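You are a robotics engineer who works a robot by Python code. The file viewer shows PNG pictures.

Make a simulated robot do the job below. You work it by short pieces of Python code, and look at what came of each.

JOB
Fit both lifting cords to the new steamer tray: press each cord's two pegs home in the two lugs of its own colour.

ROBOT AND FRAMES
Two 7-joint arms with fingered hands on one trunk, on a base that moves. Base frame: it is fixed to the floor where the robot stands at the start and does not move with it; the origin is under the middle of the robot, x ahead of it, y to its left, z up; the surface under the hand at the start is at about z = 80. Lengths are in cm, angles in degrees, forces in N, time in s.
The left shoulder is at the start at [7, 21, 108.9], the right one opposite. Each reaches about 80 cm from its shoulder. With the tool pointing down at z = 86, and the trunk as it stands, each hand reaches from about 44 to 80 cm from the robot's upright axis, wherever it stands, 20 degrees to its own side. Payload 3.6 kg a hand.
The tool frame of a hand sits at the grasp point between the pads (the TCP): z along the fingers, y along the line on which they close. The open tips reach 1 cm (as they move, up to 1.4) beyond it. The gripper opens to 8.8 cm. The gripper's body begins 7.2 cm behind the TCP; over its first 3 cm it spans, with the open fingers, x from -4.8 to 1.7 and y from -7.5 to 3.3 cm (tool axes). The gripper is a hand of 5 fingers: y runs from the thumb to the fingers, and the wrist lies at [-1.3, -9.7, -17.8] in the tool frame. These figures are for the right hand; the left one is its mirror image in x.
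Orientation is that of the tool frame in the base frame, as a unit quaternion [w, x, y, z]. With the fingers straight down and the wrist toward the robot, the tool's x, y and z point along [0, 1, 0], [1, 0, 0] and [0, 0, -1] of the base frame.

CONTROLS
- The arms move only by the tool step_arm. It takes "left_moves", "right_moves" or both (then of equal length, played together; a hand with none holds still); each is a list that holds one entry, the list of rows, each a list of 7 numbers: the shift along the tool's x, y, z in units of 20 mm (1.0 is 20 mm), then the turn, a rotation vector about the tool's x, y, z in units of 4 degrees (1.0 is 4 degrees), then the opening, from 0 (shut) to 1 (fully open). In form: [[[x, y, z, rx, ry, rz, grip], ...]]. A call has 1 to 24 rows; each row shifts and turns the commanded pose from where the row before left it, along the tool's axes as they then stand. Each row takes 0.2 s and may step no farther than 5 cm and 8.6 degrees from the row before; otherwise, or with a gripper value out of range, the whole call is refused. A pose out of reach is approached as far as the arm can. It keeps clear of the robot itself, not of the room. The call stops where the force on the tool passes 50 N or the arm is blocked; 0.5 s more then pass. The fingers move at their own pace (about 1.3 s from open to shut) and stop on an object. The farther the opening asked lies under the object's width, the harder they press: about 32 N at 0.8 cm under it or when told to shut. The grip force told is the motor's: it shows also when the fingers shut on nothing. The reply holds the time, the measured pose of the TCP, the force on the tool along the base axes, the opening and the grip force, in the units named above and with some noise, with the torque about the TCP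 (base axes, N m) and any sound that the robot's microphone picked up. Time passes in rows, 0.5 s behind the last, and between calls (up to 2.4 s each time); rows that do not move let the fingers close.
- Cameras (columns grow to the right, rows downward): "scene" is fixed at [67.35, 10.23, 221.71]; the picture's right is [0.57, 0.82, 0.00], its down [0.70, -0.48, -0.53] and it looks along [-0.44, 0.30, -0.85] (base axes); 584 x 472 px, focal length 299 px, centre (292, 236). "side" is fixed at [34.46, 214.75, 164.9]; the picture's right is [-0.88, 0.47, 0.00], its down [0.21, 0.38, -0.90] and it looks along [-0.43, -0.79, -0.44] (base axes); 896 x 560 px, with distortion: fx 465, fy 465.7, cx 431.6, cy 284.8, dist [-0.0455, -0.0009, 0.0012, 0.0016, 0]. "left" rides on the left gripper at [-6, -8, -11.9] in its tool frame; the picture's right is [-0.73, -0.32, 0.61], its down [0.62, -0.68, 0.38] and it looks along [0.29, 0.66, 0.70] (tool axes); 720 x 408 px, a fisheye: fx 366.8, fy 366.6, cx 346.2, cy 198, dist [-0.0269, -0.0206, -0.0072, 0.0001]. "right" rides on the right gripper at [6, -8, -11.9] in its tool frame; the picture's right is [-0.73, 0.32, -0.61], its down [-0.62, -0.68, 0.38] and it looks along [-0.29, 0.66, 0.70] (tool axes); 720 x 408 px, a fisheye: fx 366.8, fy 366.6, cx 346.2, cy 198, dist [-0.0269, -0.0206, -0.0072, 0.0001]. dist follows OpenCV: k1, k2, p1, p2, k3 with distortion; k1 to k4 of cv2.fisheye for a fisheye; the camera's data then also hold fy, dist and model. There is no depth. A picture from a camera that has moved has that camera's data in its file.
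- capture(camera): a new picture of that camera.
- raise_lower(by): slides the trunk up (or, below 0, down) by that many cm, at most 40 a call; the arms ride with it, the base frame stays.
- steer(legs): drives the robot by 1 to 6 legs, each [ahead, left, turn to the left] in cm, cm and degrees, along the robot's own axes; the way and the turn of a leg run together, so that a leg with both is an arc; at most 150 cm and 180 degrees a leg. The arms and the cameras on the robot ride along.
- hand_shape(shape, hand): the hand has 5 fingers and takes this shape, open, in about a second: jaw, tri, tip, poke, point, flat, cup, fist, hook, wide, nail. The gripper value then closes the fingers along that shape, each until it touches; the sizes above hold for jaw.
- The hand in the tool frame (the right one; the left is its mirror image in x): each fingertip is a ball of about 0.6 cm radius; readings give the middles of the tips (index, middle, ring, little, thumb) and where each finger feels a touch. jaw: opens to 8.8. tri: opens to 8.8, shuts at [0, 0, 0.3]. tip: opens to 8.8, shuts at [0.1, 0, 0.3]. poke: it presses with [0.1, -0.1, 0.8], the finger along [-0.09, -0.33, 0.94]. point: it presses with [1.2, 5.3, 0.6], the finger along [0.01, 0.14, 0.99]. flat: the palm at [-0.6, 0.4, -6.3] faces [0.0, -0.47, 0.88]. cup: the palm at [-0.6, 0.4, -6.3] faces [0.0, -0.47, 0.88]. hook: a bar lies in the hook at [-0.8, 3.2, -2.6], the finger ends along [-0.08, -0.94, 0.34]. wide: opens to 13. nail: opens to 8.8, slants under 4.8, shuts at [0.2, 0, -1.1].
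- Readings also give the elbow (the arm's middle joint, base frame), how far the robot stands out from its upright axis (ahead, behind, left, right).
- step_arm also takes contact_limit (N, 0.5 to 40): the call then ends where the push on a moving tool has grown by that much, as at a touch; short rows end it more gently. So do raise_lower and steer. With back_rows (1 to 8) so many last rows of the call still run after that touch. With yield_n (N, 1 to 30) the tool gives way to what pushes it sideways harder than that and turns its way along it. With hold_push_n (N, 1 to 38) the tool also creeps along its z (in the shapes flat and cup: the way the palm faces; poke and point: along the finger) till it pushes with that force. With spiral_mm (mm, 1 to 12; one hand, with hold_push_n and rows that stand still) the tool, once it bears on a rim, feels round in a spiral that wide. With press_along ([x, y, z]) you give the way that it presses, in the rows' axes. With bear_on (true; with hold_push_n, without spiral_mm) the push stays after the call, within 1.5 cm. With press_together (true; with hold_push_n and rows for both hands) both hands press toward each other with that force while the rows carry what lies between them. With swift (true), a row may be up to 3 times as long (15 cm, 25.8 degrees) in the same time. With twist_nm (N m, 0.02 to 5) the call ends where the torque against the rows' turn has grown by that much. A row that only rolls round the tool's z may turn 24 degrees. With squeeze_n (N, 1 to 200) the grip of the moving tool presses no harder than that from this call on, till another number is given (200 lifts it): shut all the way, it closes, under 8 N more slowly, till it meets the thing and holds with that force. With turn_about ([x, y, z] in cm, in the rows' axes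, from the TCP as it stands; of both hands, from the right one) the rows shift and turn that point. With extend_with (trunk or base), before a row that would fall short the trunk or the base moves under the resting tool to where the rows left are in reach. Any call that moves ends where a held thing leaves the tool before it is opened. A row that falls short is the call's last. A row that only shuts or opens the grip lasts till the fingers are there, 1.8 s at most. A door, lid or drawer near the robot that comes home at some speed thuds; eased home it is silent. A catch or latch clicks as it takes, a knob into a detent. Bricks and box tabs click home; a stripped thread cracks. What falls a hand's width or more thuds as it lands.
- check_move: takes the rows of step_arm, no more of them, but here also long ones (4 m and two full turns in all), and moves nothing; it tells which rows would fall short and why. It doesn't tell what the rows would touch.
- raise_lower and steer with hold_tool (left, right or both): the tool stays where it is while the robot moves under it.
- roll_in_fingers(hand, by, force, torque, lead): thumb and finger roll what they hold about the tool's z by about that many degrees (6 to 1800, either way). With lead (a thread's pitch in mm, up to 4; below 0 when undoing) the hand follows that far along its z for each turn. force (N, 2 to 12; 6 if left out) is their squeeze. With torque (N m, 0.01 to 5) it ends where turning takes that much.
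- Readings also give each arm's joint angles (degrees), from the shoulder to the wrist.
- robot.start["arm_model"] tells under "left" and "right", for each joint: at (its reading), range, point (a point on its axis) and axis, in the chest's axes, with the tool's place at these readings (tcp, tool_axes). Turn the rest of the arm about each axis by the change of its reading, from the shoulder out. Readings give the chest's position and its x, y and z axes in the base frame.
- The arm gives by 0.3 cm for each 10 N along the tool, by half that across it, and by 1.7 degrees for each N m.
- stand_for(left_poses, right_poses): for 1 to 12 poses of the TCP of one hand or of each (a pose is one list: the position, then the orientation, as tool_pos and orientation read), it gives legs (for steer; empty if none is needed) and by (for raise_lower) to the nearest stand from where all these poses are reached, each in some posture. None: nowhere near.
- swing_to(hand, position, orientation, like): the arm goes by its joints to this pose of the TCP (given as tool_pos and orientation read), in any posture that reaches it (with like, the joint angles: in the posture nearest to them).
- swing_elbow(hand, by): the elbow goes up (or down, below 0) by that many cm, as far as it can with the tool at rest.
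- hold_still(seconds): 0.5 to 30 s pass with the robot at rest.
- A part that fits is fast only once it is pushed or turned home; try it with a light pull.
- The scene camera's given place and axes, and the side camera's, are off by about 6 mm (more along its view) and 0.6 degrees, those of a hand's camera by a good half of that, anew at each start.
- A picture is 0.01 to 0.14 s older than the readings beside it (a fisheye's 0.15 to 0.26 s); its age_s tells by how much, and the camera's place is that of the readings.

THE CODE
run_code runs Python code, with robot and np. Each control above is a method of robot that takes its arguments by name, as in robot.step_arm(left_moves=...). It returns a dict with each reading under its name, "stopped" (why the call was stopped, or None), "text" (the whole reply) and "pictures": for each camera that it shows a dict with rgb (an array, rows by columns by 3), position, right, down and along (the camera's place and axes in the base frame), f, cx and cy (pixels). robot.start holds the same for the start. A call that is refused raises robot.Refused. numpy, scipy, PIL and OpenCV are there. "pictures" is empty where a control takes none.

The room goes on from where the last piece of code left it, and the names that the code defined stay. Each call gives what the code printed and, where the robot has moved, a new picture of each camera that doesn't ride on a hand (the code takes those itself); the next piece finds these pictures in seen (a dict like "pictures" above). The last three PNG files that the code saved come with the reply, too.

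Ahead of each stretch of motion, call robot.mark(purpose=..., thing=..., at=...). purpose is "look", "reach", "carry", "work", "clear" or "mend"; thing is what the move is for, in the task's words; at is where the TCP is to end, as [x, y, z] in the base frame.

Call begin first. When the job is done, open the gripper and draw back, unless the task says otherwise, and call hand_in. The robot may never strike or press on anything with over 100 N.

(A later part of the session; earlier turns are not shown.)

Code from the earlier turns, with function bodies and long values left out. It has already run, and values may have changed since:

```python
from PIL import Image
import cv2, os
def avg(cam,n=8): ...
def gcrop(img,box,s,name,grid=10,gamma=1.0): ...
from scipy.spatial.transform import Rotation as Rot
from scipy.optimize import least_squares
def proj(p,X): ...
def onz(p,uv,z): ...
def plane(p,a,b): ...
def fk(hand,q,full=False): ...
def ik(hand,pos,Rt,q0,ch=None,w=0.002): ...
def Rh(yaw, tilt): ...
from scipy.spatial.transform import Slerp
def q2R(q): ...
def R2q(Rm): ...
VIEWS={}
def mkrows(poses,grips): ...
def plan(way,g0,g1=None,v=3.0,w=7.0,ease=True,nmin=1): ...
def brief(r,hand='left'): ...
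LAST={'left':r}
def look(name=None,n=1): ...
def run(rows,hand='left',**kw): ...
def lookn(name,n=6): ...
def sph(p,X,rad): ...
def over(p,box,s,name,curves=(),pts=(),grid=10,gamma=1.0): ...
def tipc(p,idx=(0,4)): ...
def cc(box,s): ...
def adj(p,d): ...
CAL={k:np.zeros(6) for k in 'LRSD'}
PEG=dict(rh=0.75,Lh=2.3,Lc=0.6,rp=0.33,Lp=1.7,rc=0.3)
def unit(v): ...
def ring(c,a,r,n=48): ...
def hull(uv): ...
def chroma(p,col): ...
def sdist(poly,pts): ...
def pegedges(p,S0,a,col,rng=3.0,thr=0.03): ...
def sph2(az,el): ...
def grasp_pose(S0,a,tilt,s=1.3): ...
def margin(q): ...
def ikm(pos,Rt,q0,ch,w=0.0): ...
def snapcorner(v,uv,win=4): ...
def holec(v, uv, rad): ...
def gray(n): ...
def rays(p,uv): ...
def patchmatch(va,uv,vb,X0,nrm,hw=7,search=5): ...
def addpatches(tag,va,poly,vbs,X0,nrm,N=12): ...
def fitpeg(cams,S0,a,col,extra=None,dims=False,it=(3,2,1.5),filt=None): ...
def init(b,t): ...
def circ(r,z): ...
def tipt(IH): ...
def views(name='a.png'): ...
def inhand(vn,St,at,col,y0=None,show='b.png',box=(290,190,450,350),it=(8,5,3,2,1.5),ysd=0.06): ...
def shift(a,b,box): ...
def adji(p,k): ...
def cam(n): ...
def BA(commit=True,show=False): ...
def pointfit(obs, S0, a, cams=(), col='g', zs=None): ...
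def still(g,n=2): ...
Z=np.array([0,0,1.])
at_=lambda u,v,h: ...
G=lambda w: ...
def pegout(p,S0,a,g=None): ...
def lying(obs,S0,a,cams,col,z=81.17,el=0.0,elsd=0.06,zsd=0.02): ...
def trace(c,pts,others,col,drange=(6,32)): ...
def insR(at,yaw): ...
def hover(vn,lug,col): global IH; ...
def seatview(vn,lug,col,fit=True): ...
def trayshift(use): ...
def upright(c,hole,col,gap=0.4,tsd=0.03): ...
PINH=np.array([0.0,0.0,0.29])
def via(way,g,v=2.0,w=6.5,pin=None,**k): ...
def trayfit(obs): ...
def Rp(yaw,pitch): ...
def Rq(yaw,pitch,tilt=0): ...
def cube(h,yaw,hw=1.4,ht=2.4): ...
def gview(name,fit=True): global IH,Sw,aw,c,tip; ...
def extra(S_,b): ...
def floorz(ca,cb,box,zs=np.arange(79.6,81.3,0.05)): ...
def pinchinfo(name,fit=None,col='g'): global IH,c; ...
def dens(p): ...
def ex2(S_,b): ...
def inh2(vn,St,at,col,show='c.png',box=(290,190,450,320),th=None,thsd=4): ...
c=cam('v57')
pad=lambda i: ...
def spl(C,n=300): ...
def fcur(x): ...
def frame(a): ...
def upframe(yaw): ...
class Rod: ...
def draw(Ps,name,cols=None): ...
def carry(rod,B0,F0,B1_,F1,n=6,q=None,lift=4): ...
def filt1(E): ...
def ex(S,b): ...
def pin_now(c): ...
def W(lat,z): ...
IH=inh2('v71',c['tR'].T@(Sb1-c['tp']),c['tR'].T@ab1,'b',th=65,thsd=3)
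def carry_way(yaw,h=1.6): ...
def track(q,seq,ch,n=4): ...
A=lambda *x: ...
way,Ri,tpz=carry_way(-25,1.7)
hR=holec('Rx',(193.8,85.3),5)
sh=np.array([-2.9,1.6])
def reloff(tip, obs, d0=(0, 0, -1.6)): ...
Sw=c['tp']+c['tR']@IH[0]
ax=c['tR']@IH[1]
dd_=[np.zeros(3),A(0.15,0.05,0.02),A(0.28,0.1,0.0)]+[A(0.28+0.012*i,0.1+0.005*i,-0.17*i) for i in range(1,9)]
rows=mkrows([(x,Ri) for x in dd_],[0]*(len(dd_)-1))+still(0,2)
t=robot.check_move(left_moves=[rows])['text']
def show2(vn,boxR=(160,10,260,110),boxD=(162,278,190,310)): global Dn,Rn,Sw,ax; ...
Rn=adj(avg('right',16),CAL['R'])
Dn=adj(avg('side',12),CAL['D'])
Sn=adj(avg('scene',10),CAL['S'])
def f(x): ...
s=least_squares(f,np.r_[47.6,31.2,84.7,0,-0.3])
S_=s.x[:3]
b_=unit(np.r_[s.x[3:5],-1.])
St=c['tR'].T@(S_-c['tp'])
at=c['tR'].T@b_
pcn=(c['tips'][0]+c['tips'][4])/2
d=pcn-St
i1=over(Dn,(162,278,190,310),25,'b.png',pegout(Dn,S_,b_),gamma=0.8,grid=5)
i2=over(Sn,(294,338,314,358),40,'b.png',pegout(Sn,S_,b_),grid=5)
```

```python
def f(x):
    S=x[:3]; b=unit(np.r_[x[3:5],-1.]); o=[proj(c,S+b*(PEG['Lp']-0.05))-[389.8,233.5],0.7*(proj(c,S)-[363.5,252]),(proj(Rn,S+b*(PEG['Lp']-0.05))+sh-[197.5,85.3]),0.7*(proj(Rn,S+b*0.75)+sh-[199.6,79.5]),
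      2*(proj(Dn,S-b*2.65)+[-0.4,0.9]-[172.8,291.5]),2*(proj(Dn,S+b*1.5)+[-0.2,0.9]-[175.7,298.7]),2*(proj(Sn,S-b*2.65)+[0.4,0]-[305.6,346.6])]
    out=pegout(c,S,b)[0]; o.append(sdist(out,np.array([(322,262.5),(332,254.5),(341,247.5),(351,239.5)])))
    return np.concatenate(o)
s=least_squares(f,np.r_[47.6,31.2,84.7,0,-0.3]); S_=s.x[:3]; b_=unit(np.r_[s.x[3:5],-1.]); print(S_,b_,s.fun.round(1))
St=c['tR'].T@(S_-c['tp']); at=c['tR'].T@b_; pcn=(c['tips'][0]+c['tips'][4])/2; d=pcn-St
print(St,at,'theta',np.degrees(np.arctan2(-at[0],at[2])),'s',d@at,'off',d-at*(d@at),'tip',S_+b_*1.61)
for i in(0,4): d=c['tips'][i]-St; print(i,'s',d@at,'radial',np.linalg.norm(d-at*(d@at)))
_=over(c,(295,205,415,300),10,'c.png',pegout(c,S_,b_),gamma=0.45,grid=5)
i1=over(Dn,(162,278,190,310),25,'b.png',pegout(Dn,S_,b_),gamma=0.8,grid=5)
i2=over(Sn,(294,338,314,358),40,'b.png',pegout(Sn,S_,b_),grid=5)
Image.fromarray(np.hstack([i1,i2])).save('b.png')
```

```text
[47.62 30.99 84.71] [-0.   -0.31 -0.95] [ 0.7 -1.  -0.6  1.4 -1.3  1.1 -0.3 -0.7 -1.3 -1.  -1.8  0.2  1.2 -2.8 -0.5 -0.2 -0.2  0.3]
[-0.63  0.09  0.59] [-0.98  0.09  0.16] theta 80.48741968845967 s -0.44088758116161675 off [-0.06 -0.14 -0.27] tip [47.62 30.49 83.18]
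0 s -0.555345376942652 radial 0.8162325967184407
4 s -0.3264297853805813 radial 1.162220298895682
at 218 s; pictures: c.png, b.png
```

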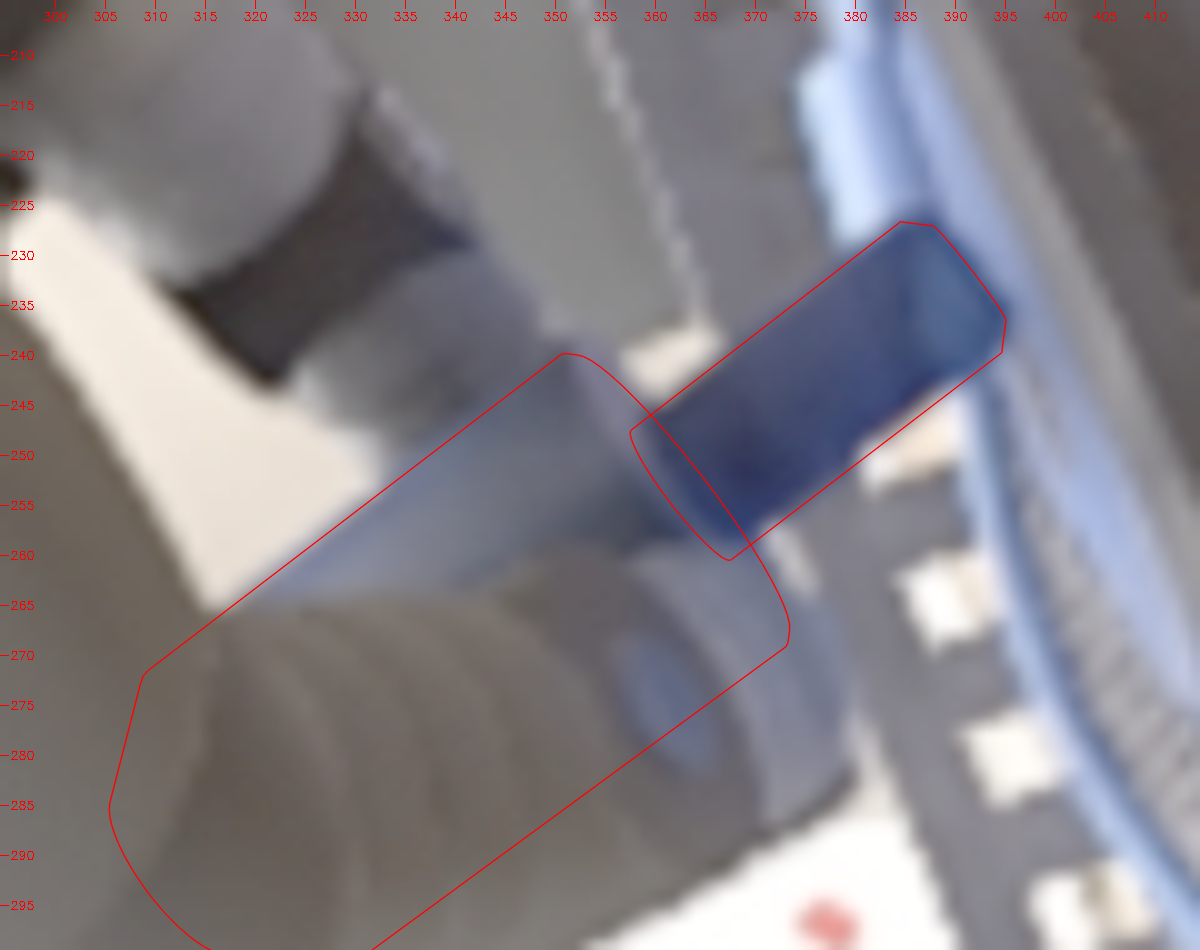

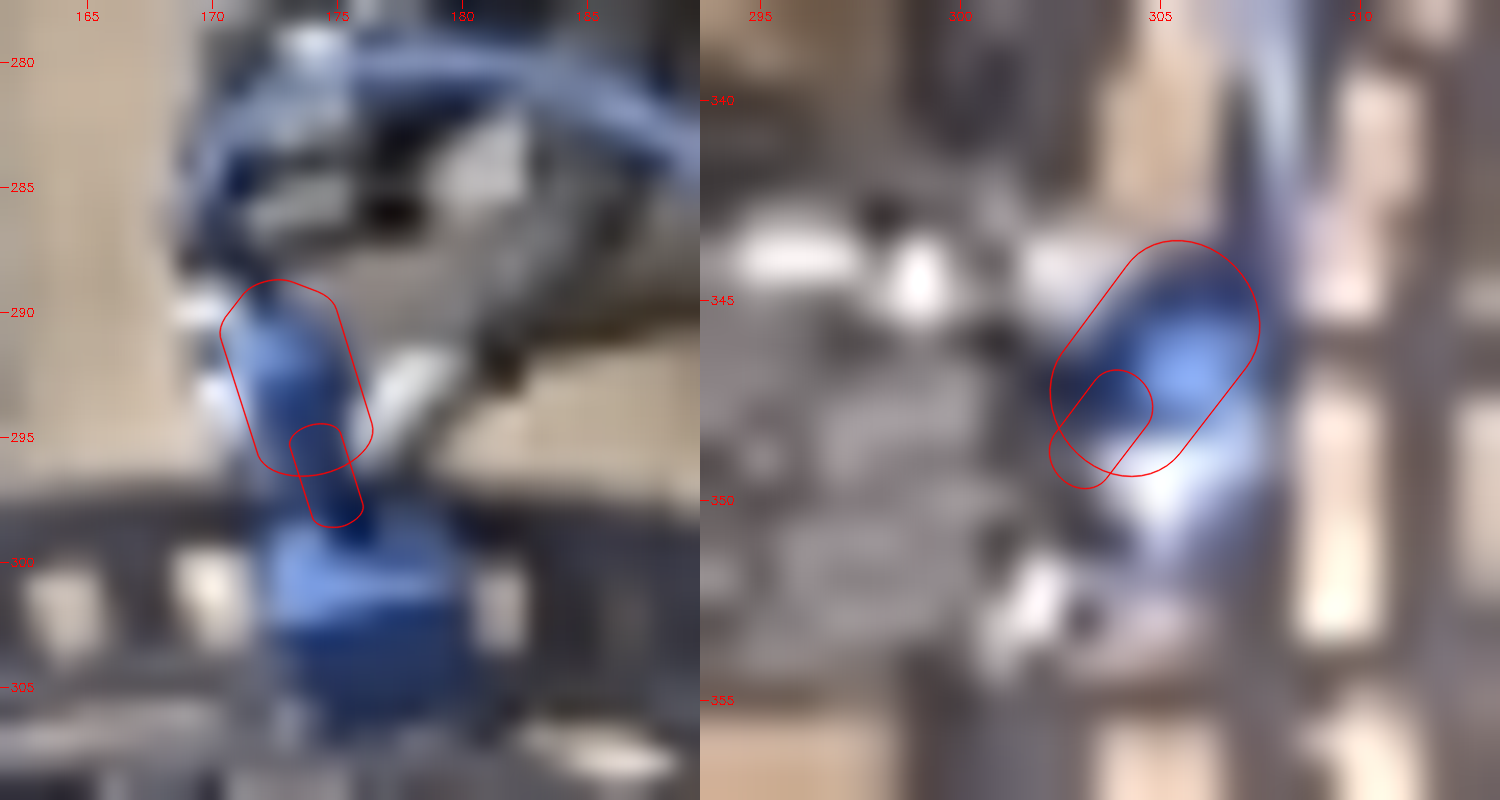

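```python
ims=[]
for vn,uv,hw in(('v46',None,0),('v68',(537.5,55.5),32),('v69',(523,196),40),('v72',(440,231),45)):
    cc=cam(vn)
    if uv is None: uv=proj(cc,np.array([39.5,50.6,82.9])); hw=50
    u,v=int(uv[0]),int(uv[1]); box=(u-hw,max(v-hw,0),u+hw,max(v-hw,0)+2*hw); s_=440//(2*hw)
    if vn=='v46': uv=holec(vn,uv,16)
    H=onz(cc,uv,82.9 if vn!='v72' else 83.06); t=np.linspace(0,2*np.pi,40)
    cv=[proj(cc,H+r_*np.c_[np.cos(t),np.sin(t),0*t]) for r_ in(0.364,)]
    im=over(cc,box,s_,'a.png',cv,gamma=0.7); ims.append(cv2.resize(im,(440,440),interpolation=cv2.INTER_CUBIC))
Image.fromarray(np.hstack(ims)).save('a.png')
ims=[]
for vn in('v16','v17','v18','v19','v55','v56'):
    im=gcrop(VIEWS[vn]['rgb'],(300,190,460,320),3,'b.png',20,0.55); ims.append(im)
Image.fromarray(np.vstack([np.hstack(ims[:3]),np.hstack(ims[3:])])).save('b.png')
```

```text
at 218 s; pictures: a.png, b.png
```

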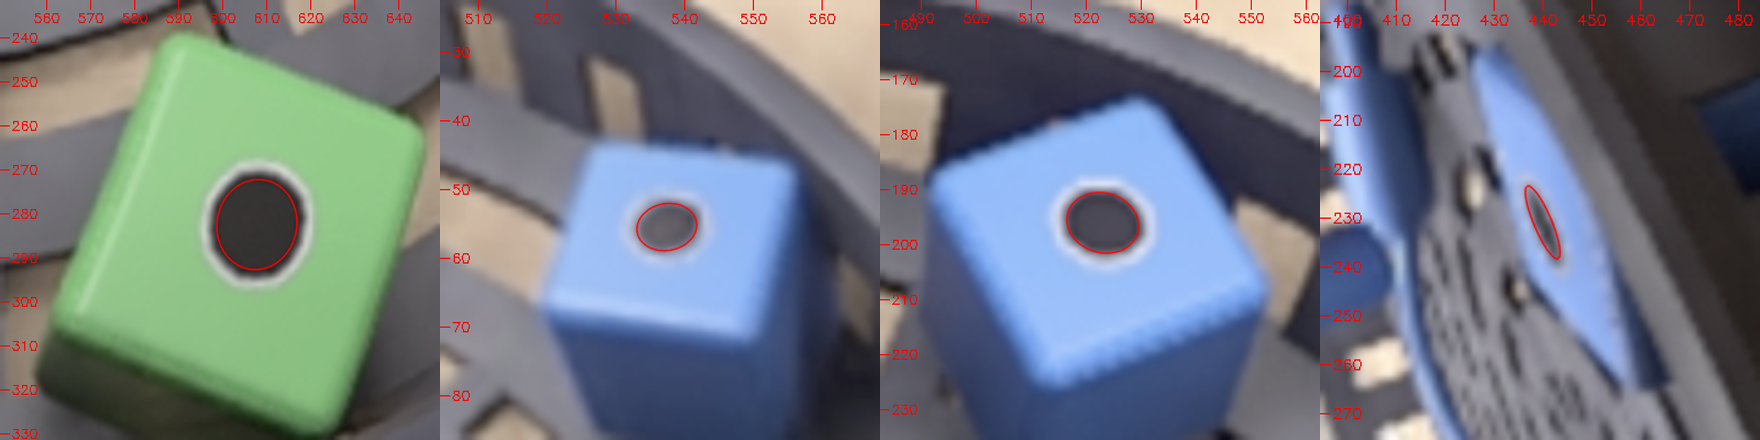

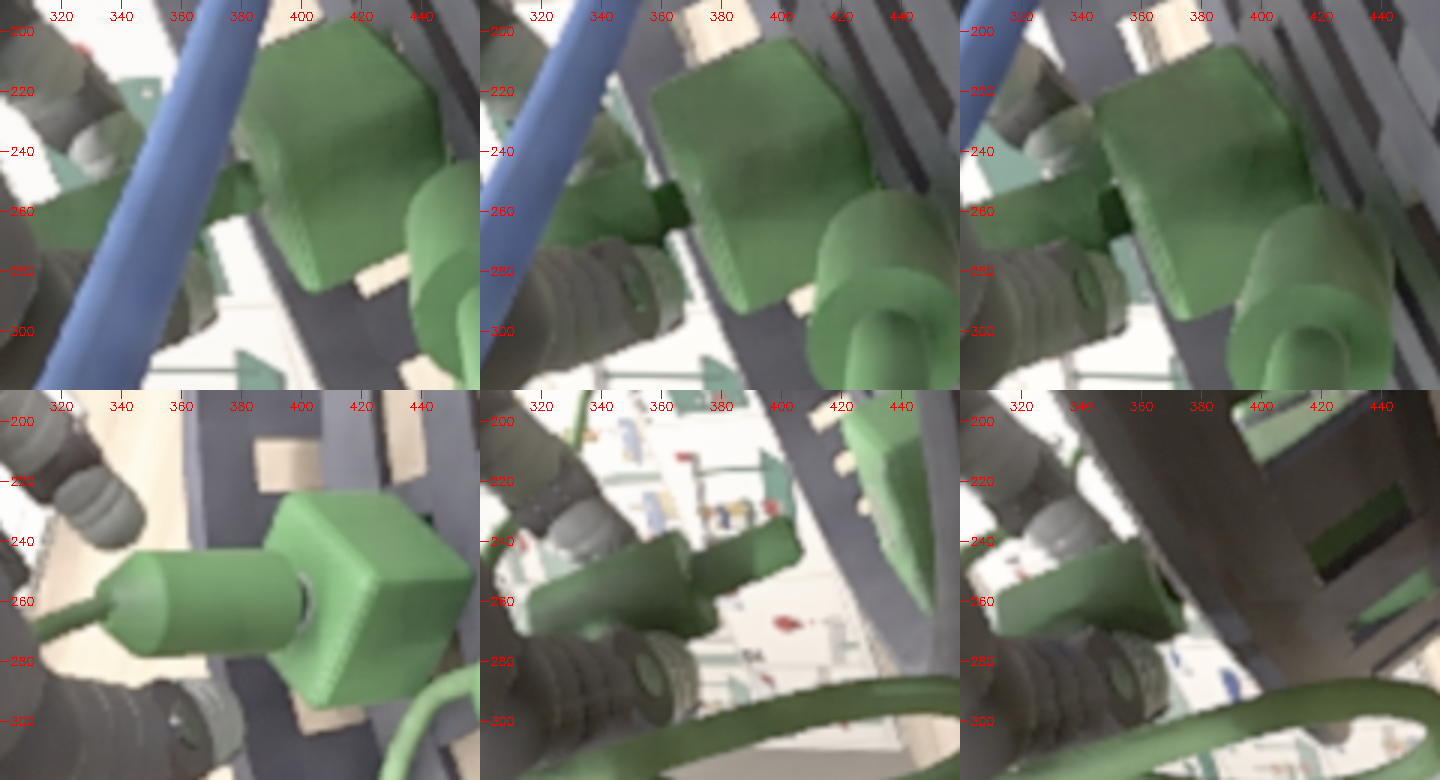

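```python
pc=A(*LAST['left']['left_tool_pos'])+Ri@PINH
Rl=Rh(8,-22); sl=Slerp([0,1],Rot.from_matrix([Ri,Rl])); Rm=lambda u:sl(u).as_matrix()
way=[(pc,Ri),(pc+[0.1,0.3,0.9],Ri),(A(49.3,33.0,86.3),Rm(0.35)),(A(51.8,35.0,84.3),Rm(0.8)),(A(52.6,35.5,82.7),Rl),(A(52.6,35.5,82.1),Rl)]
rows,poses=via(way,0,v=1.2,w=6.5); rows+=still(0,1); print(len(rows))
t=robot.check_move(left_moves=[rows[:24]])['text']; print(t[:200]); assert t.startswith('every')
robot.mark(purpose='mend',thing='first blue peg: lay it down to grip it anew',at=[52.6,35.6,82.3])
r=run(rows)
pinchinfo('v75')
Image.fromarray(VIEWS['v75']['rgb']).resize((1440,816),Image.LANCZOS).save('b.png')
_=over(c,(290,190,470,350),6,'c.png',pegout(c,c['tp']+c['tR']@St,c['tR']@at),gamma=0.7)
```

```text
20
every row is in reach
left fingertips at the last pose, as now bent (base frame): [[53.5, 35.5, 82.1], [52.0, 38.0, 86.8], [51.6, 39.5, 86.7], [51.4, 40.5, 86.7], [51.7, 35.0, 82.3]]
{'stopped': None, 'clock': 222.6, 'tool_pos': [52.58, 35.65, 82.41], 'orientation': [0.143, 0.644, 0.742, -0.122], 'ft_force': [0.6, 0.5, -0.3], 'ft_torque': [0.02, 0.01, 0.0], 'gripper_width': 1.08, 'finger_force': 6.8, 'fingertips': [[-0.11, 0.84, 0.3], [0.71, -0.18, -4.92], [2.12, -0.39, -5.53], [3.05, -0.47, -5.97], [-0.07, -1.07, 0.15]], 'touch': [[-0.11, 0.84, 0.39], None, None, None, [-0.08, -0.89, 0.16]], 'joint angles': [-23.1, 107.6, 27.9, 103.9, 103.1, -47.4, 38.4], 'elbow': [13.45, 50.03, 97.96], "left joints allow a turn about the tool's z of": [80.0, -90.0]}
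  >> left joints allow a turn about the tool's z of: [80.0, -90.0]
d 1.92 pinch [52.69 35.53 82.24]
0 [0.   0.   0.09] 0.09 world [ 0.05 -0.37 -0.93]
4 [-0.01  0.18  0.01] 0.18 world [ 1.    0.07 -0.03]
at 223 s; pictures: scene, side, b.png, c.png
```

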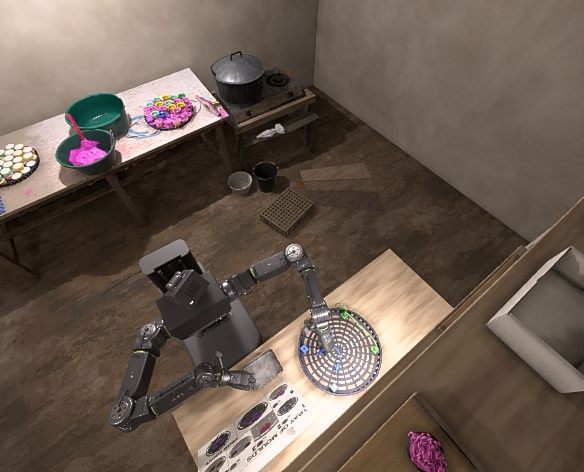

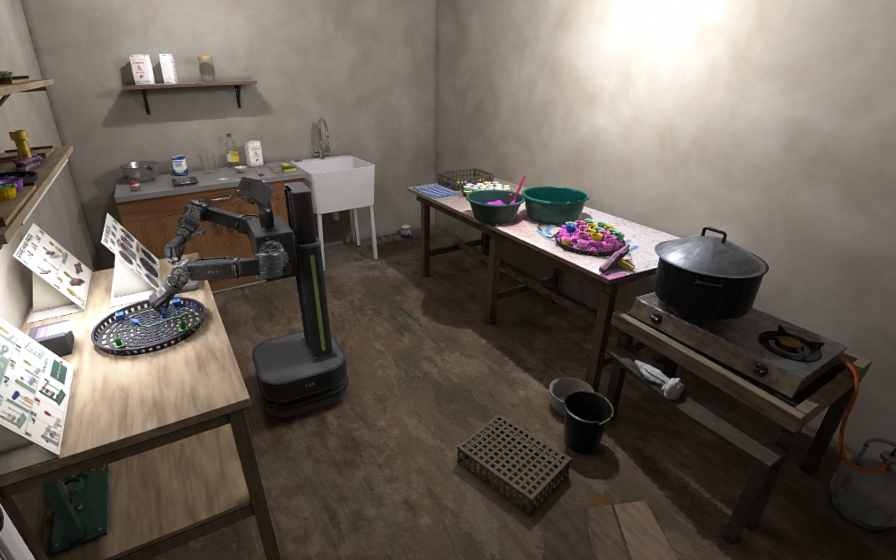

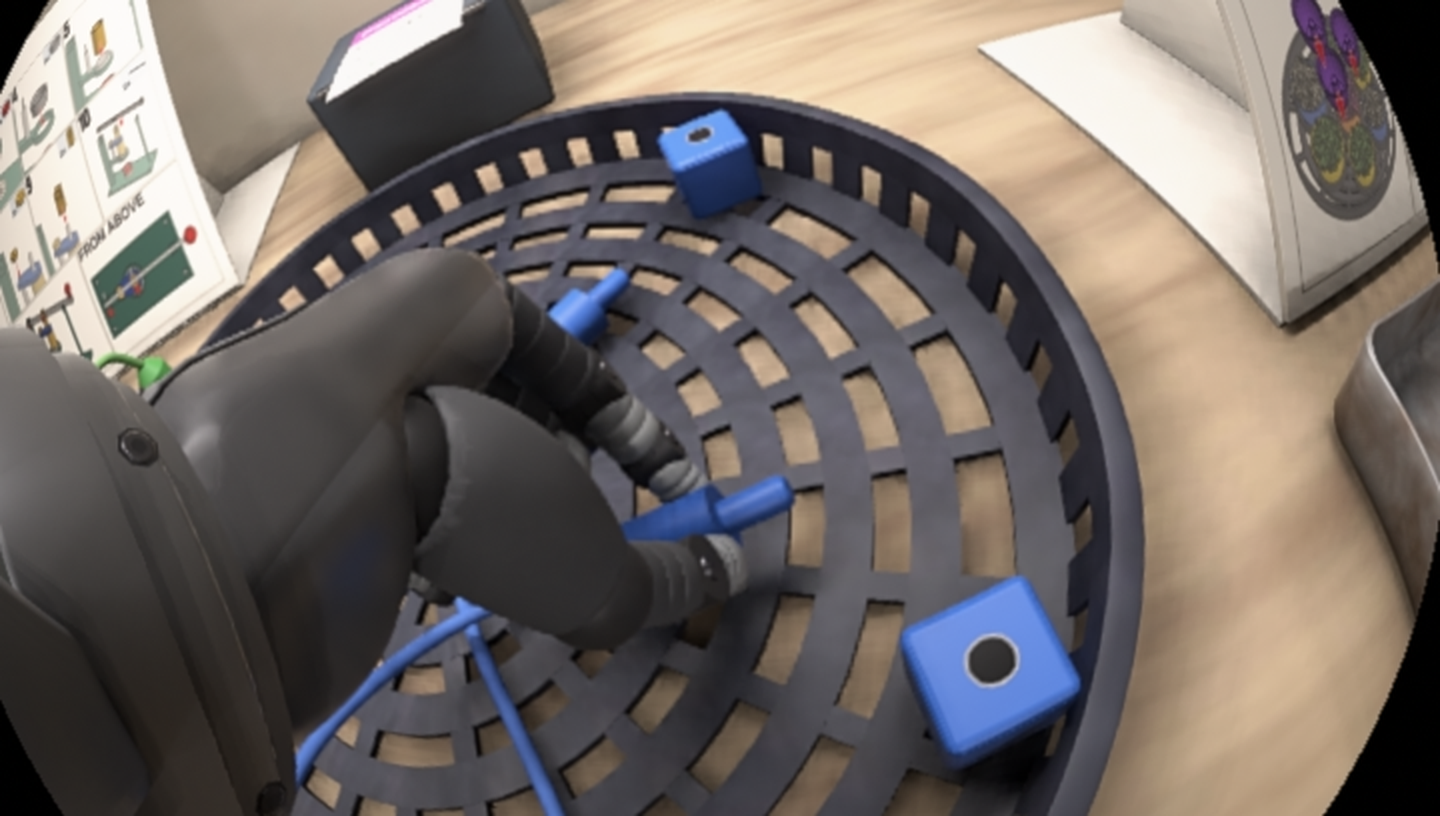

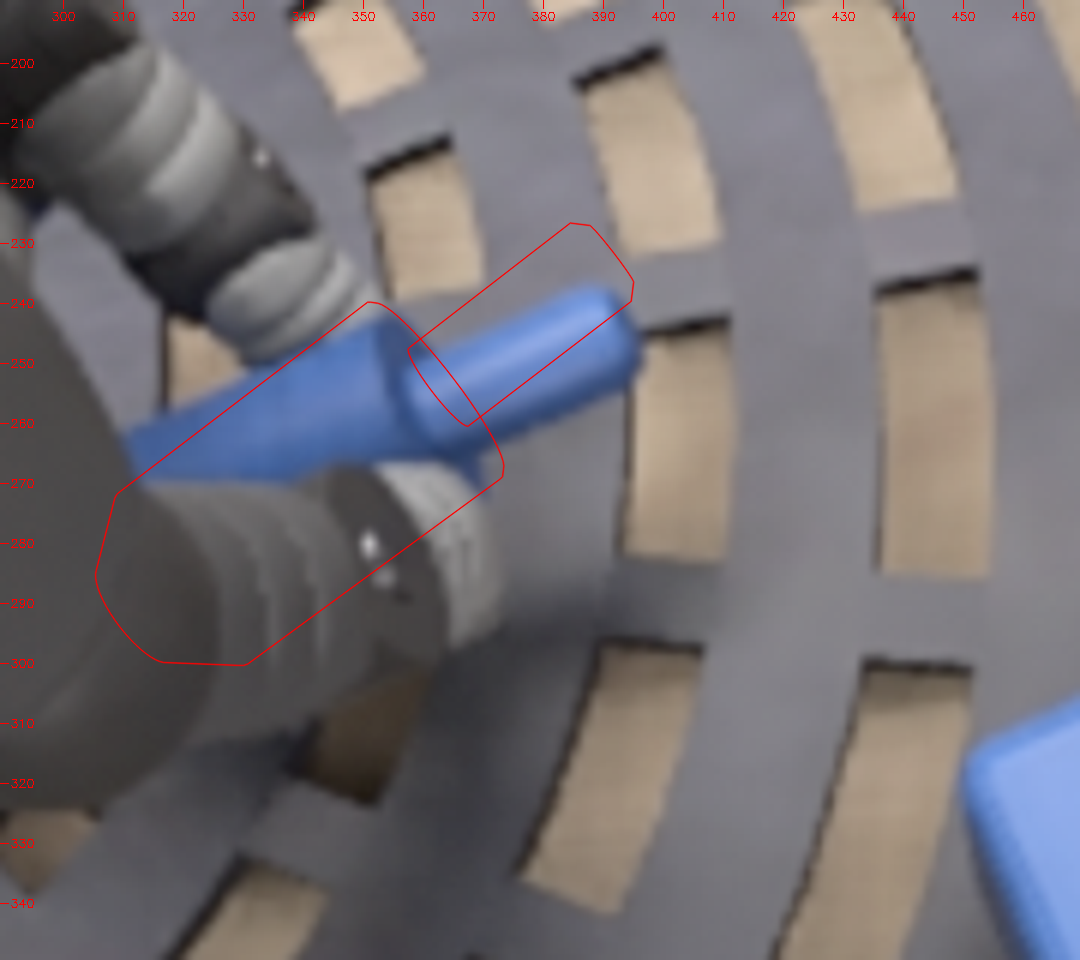

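```python
pc=pin_now(c); Rg=Rh(6,-30); a_=A(np.sin(np.radians(6)),-np.cos(np.radians(6)),0)
p1=pc-0.4*Z; p2=pc-a_*0.3; p2[2]=81.55; p3=pc-a_*0.65; p3[2]=81.3
P=[(pc,Rl),(p1,Rl),(p1-0.1*Z,Rl),(p1-0.15*Z,Rl),(p2,Rh(7,-26)),(p3,Rg)]
P=[(p-R_@PINH,R_) for p,R_ in P]
rows=mkrows(P,[0,G(2.2),G(2.2),G(2.2),G(2.2)])+still(G(2.2),2)
r=run(rows,contact_limit=6)
pinchinfo('v76')
_=over(c,(290,190,470,350),6,'c.png',gamma=0.7,pts=[proj(c,np.array([c['tp']+c['tR']@c['tips'][i] for i in (0,4)]))])
```

```text
{'stopped': None, 'clock': 225.4, 'tool_pos': [52.54, 36.34, 81.43], 'orientation': [0.189, 0.647, 0.719, -0.171], 'ft_force': [1.0, 0.5, 3.1], 'mean force': [0.27, -0.01, 1.61], 'ft_torque': [0.0, 0.06, -0.01], 'gripper_width': 2.17, 'finger_force': 0.0, 'fingertips': [[-0.06, 1.74, 0.28], [0.65, -0.29, -3.99], [2.07, -0.61, -4.71], [3.0, -0.75, -5.24], [-0.03, -1.64, 0.29]], 'touch': [None, None, None, None, [0.4, -1.81, 0.92]], 'joint angles': [-26.2, 102.6, 29.8, 100.7, 112.1, -45.7, 28.6], 'elbow': [12.82, 50.59, 95.38], "left joints allow a turn about the tool's z of": [70.0, -100.0]}
  >> left joints allow a turn about the tool's z of: [70.0, -100.0]
d 3.38 pinch [52.48 36.28 81.17]
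4 [ 0.43 -0.17  0.63] 0.78 world [-0.22  0.06 -0.97]
at 225 s; pictures: scene, side, c.png
```

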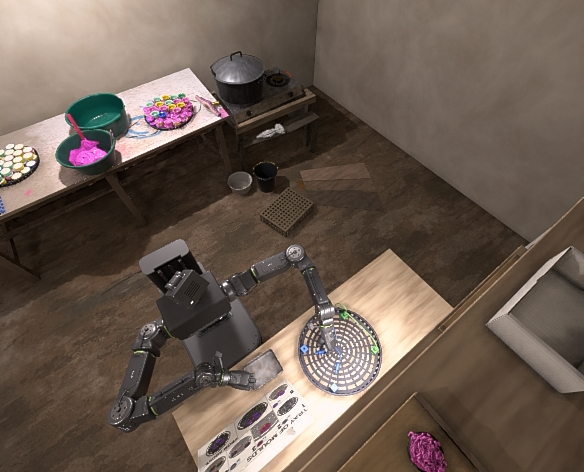

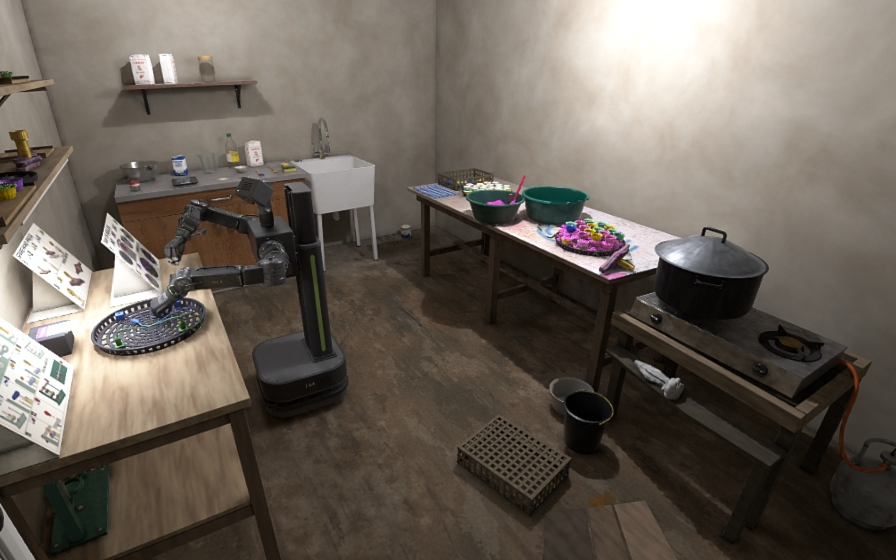

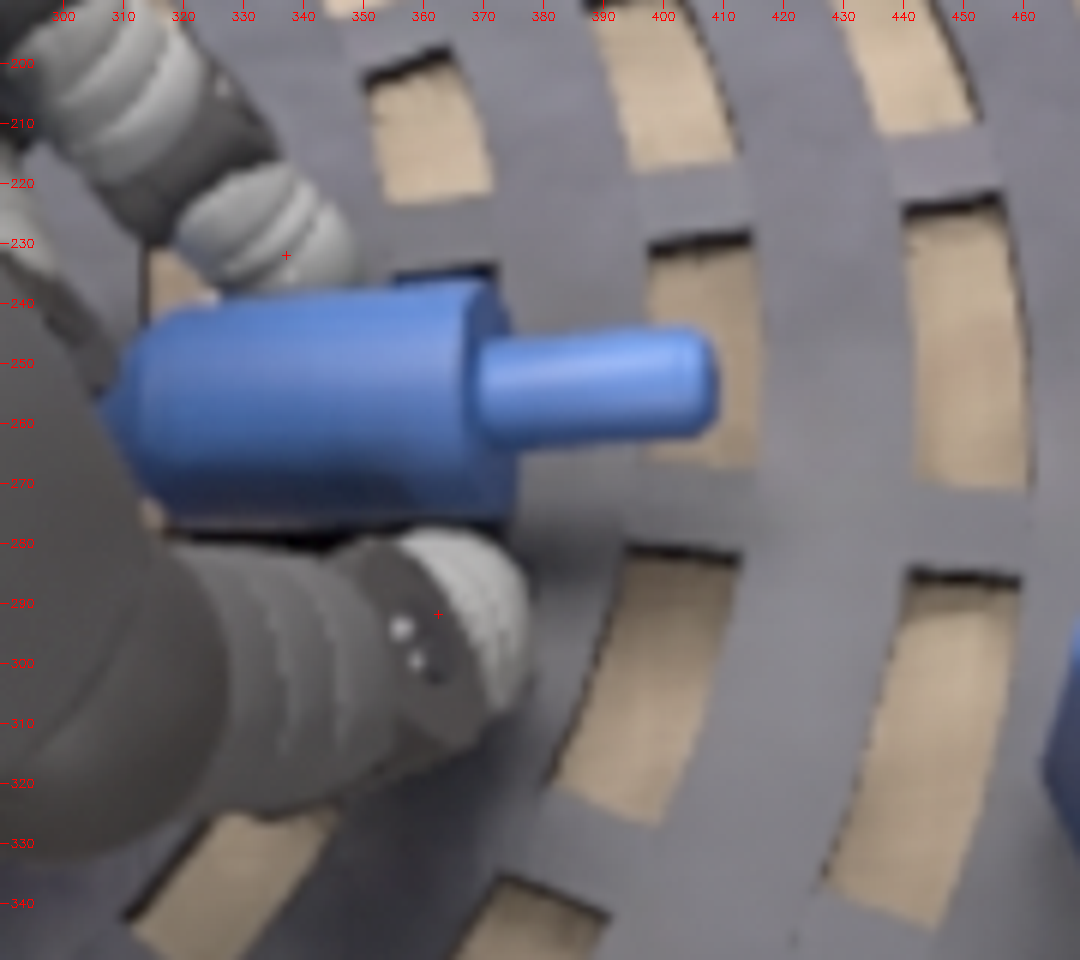

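```python
S0,a0=init(onz(c,(308,258),81.25),onz(c,(408,253),81.25))
Rn=adj(avg('right',10),CAL['R']); Dn=adj(avg('side',10),CAL['D'])
for z,elsd in((81.25,0.02),(81.25,0.3),(81.5,0.3)):
    S0,a0=init(onz(c,(308,258),z),onz(c,(408,253),z))
    S1,a1=lying([],S0,a0,[c],'b',z=z,elsd=elsd,zsd=0.02)
    pc=pin_now(c); d=pc-S1; off=d-a1*(d@a1); print('yaw',np.degrees(np.arctan2(a1[0],-a1[1])).round(1),'s',(d@a1).round(2),'off lat',(off@frame(a1)[:,0]).round(2),'z',off[2].round(2))
    if (z,elsd)==(81.25,0.02): Sb1,ab1=S1,a1
_=over(c,(290,190,470,350),6,'c.png',pegout(c,Sb1,ab1),gamma=0.7)
tips=np.array([c['tp']+c['tR']@c['tips'][i] for i in (0,4)])
u=proj(Rn,Sb1).ravel().astype(int); i1=over(Rn,(u[0]-30,u[1]-30,u[0]+30,u[1]+30),13,'b.png',pegout(Rn,Sb1,ab1),gamma=0.7,pts=[proj(Rn,tips)])
u=proj(Dn,Sb1).ravel().astype(int); i2=over(Dn,(u[0]-15,u[1]-15,u[0]+15,u[1]+15),26,'b.png',pegout(Dn,Sb1,ab1),gamma=0.7)
Image.fromarray(np.hstack([i1,i2])).save('b.png')
```

```text
fit S [52.35 35.17 81.26] a [-0.27 -0.96  0.01] med res 0.48 158 
yaw -15.7 s -1.1 off lat -0.18 z -0.08
fit S [52.19 35.3  81.54] a [-0.4  -0.89  0.23] med res 0.49 159 
yaw -24.4 s -1.07 off lat -0.14 z -0.12
fit S [52.   35.33 81.84] a [-0.43 -0.86  0.28] med res 0.41 158 
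yaw -26.6 s -1.21 off lat 0.01 z -0.33
at 225 s; pictures: c.png, b.png
```

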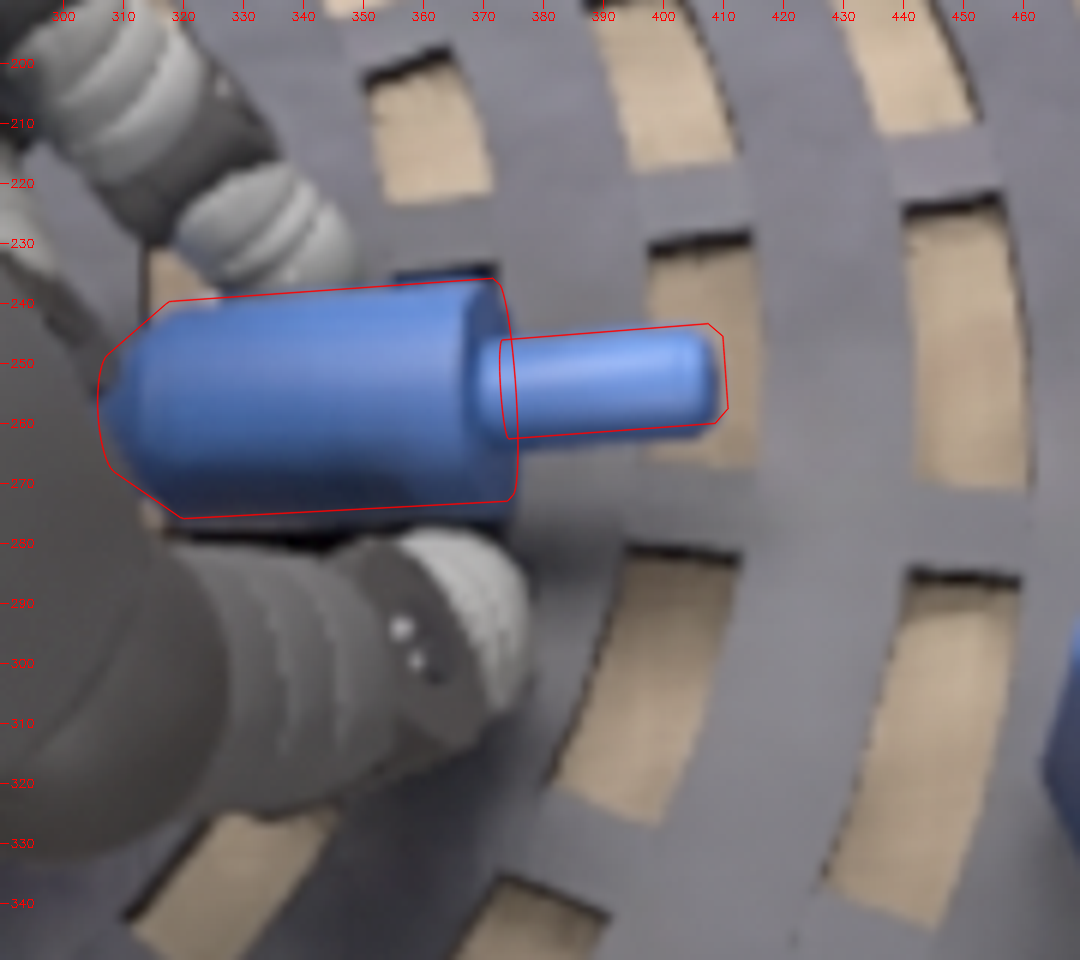

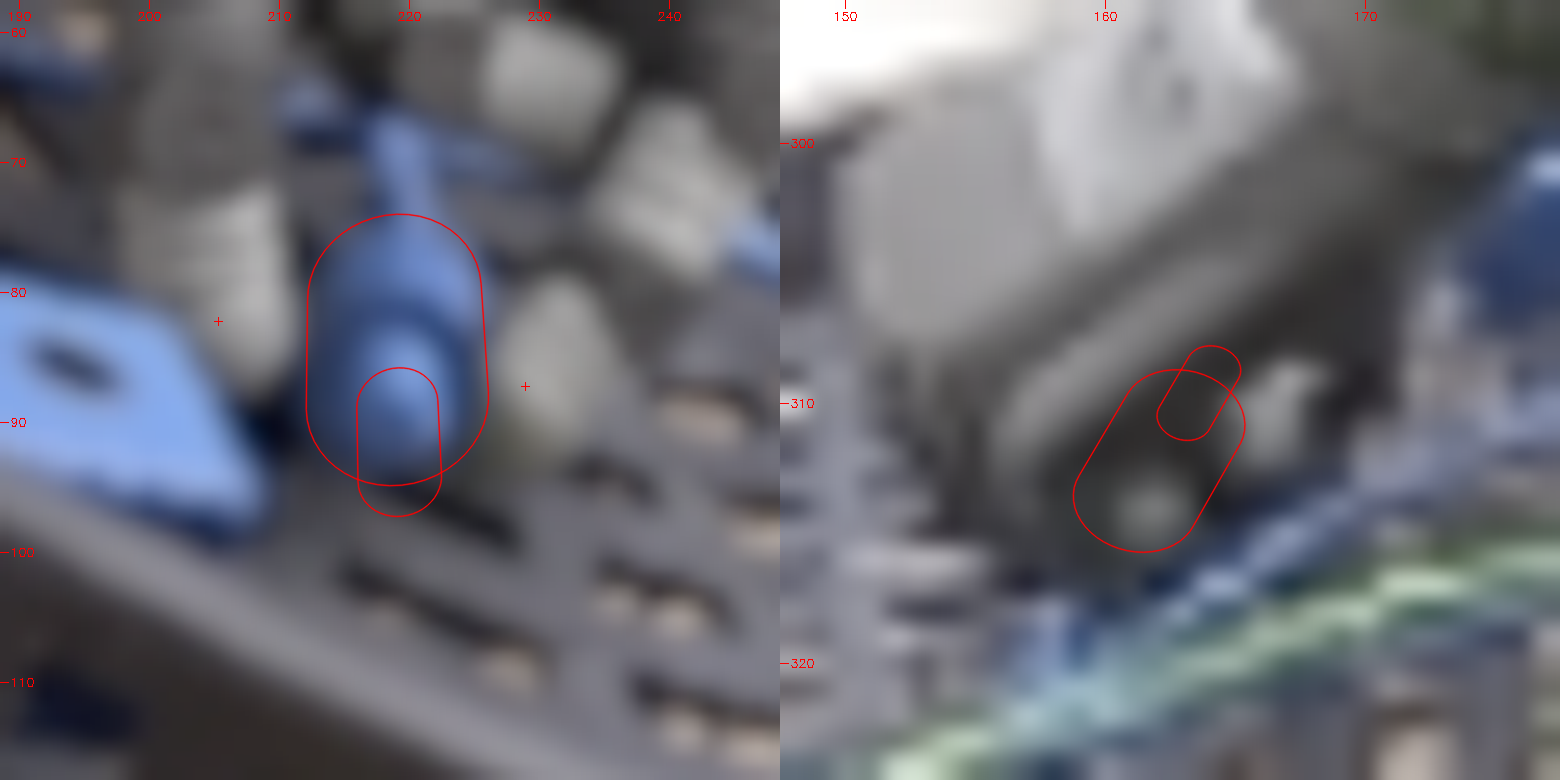

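```python
Rg4=Rh(-17,-29); pc=pin_now(c); pt=A(52.62,36.25,81.27)
rows,poses=via([(pc-0.08*Z,Rg),(pc+0.15*Z,Rh(0,-29)),(pt,Rg4)],G(2.2),v=0.5,w=6); rows+=still(G(2.2),2)
t=robot.check_move(left_moves=[rows])['text']; print(len(rows),t[:200]); assert t.startswith('every')
r=run(rows,contact_limit=6)
pinchinfo('v77')
Rn=adj(avg('right',10),CAL['R'])
def lyfit(S0,a0,z=81.25,elsd=0.1):
    S1,a1=lying([],S0,a0,[c],'b',z=z,elsd=elsd,zsd=0.02)
    pc=pin_now(c); d=pc-S1; off=d-a1*(d@a1); print('yaw',np.degrees(np.arctan2(a1[0],-a1[1])).round(1),'el',np.degrees(np.arcsin(a1[2])).round(1),'s',(d@a1).round(2),'off lat',(off@frame(a1)[:,0]).round(2),'z',off[2].round(2)); return S1,a1
Sb1,ab1=lyfit(Sb1,unit(A(-0.33,-0.94,0.05)))
_=over(c,(290,190,470,350),6,'c.png',pegout(c,Sb1,ab1),gamma=0.7)
tips=np.array([c['tp']+c['tR']@c['tips'][i] for i in (0,4)])
u=proj(Rn,Sb1).ravel().astype(int); i1=over(Rn,(u[0]-30,u[1]-30,u[0]+30,u[1]+30),13,'b.png',pegout(Rn,Sb1,ab1),gamma=0.7,pts=[proj(Rn,tips)])
```

```text
7 every row is in reach
left fingertips at the last pose, as now bent (base frame): [[54.3, 35.6, 81.3], [53.2, 38.7, 84.8], [53.3, 40.3, 84.7], [53.6, 41.3, 84.7], [51.0, 36.5, 81.4]]
{'stopped': None, 'clock': 227.1, 'tool_pos': [52.7, 36.18, 81.52], 'orientation': [0.146, 0.776, 0.579, -0.201], 'ft_force': [-1.0, 0.3, 0.7], 'mean force': [0.1, 0.1, -0.03], 'ft_torque': [0.01, -0.01, -0.01], 'gripper_width': 2.36, 'finger_force': 0.0, 'fingertips': [[-0.06, 1.74, 0.28], [0.65, -0.29, -3.99], [2.07, -0.61, -4.71], [3.0, -0.75, -5.24], [-0.02, -1.76, 0.16]], 'joint angles': [-42.0, 109.9, 40.6, 84.7, 139.5, -56.4, -10.3], 'elbow': [16.73, 49.11, 96.82], "left joints allow a turn about the tool's z of": [40.0, -100.0]}
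  >> left joints allow a turn about the tool's z of: [40.0, -100.0]
d 3.5 pinch [52.74 36.07 81.26]
fit S [52.46 34.78 81.38] a [-0.37 -0.92  0.1 ] med res 0.53 101 
yaw -21.8 el 6.0 s -1.31 off lat -0.21 z 0.02
at 227 s; pictures: scene, side, c.png, b.png
```

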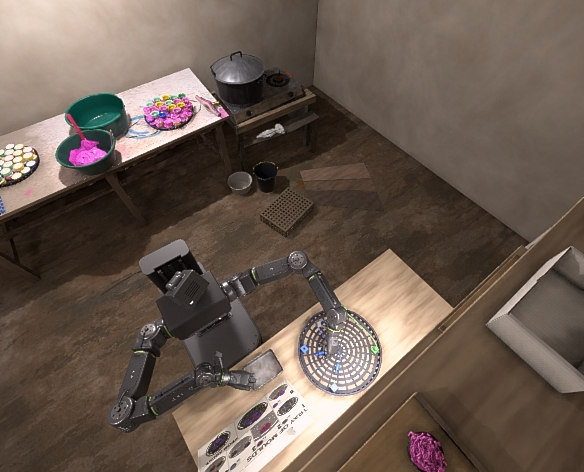

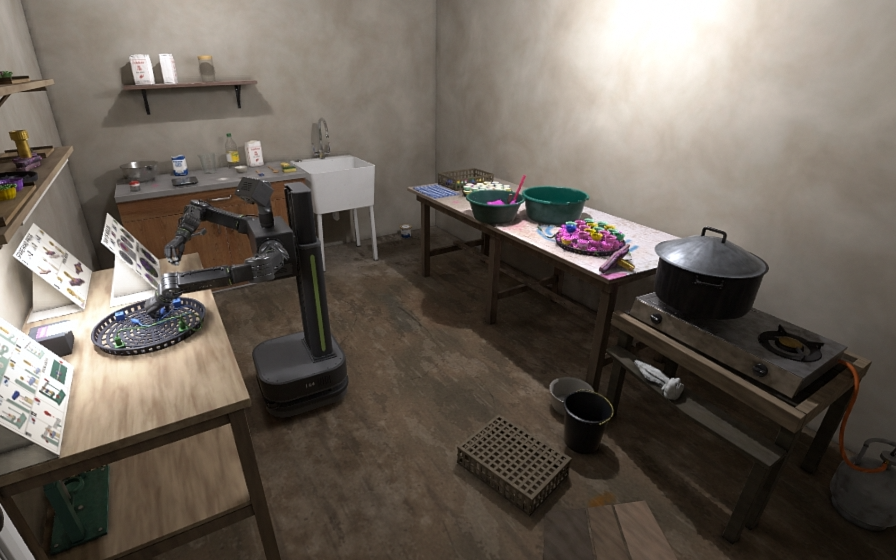

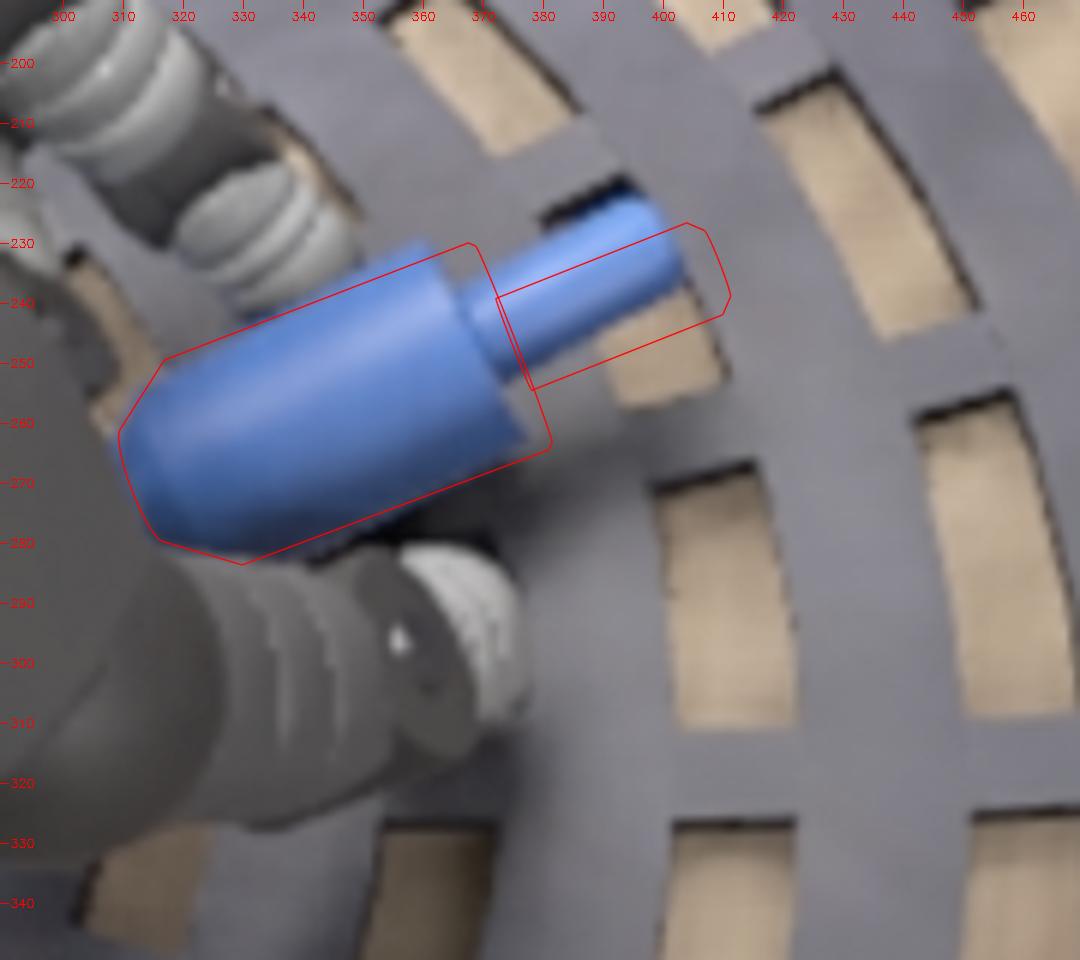

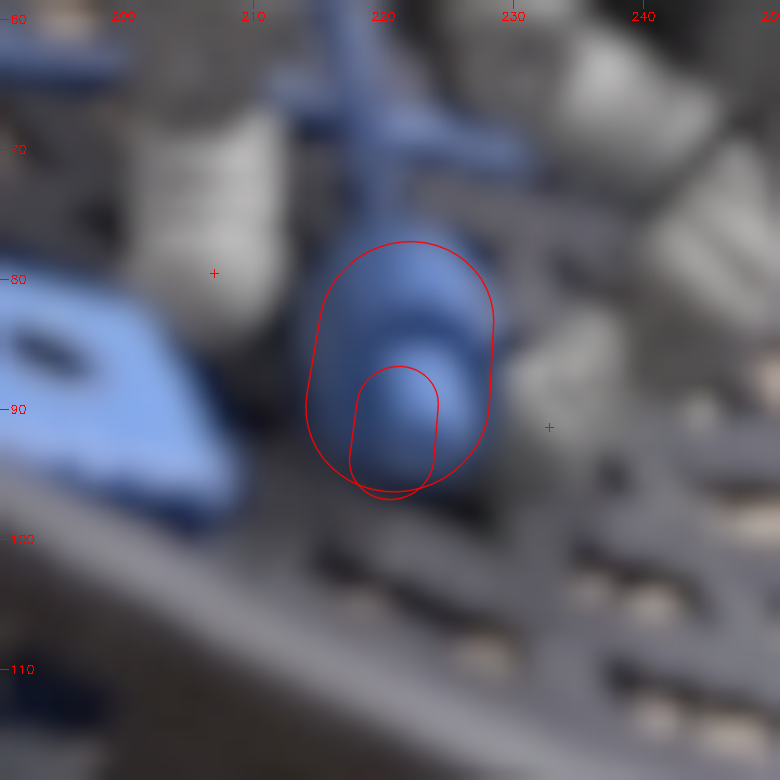

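```python
for elsd in(0.02,0.2):
    Sb1,ab1=lyfit(*init(onz(c,(311,268),81.25),onz(c,(400,228),81.3)),elsd=elsd)
_=over(c,(290,190,470,350),6,'c.png',pegout(c,Sb1,ab1),gamma=0.7)
u=proj(Rn,Sb1).ravel().astype(int); i1=over(Rn,(u[0]-30,u[1]-30,u[0]+30,u[1]+30),13,'b.png',pegout(Rn,Sb1,ab1),gamma=0.7,pts=[proj(Rn,tips)])
```

```text
fit S [52.74 34.74 81.25] a [-0.19 -0.98 -0.  ] med res 0.3 117 
yaw -11.2 el -0.1 s -1.3 off lat -0.25 z 0.01
fit S [52.87 34.7  81.02] a [-0.08 -0.98 -0.19] med res 0.39 127 
yaw -4.9 el -11.0 s -1.37 off lat -0.25 z -0.02
at 227 s; pictures: c.png, b.png
```

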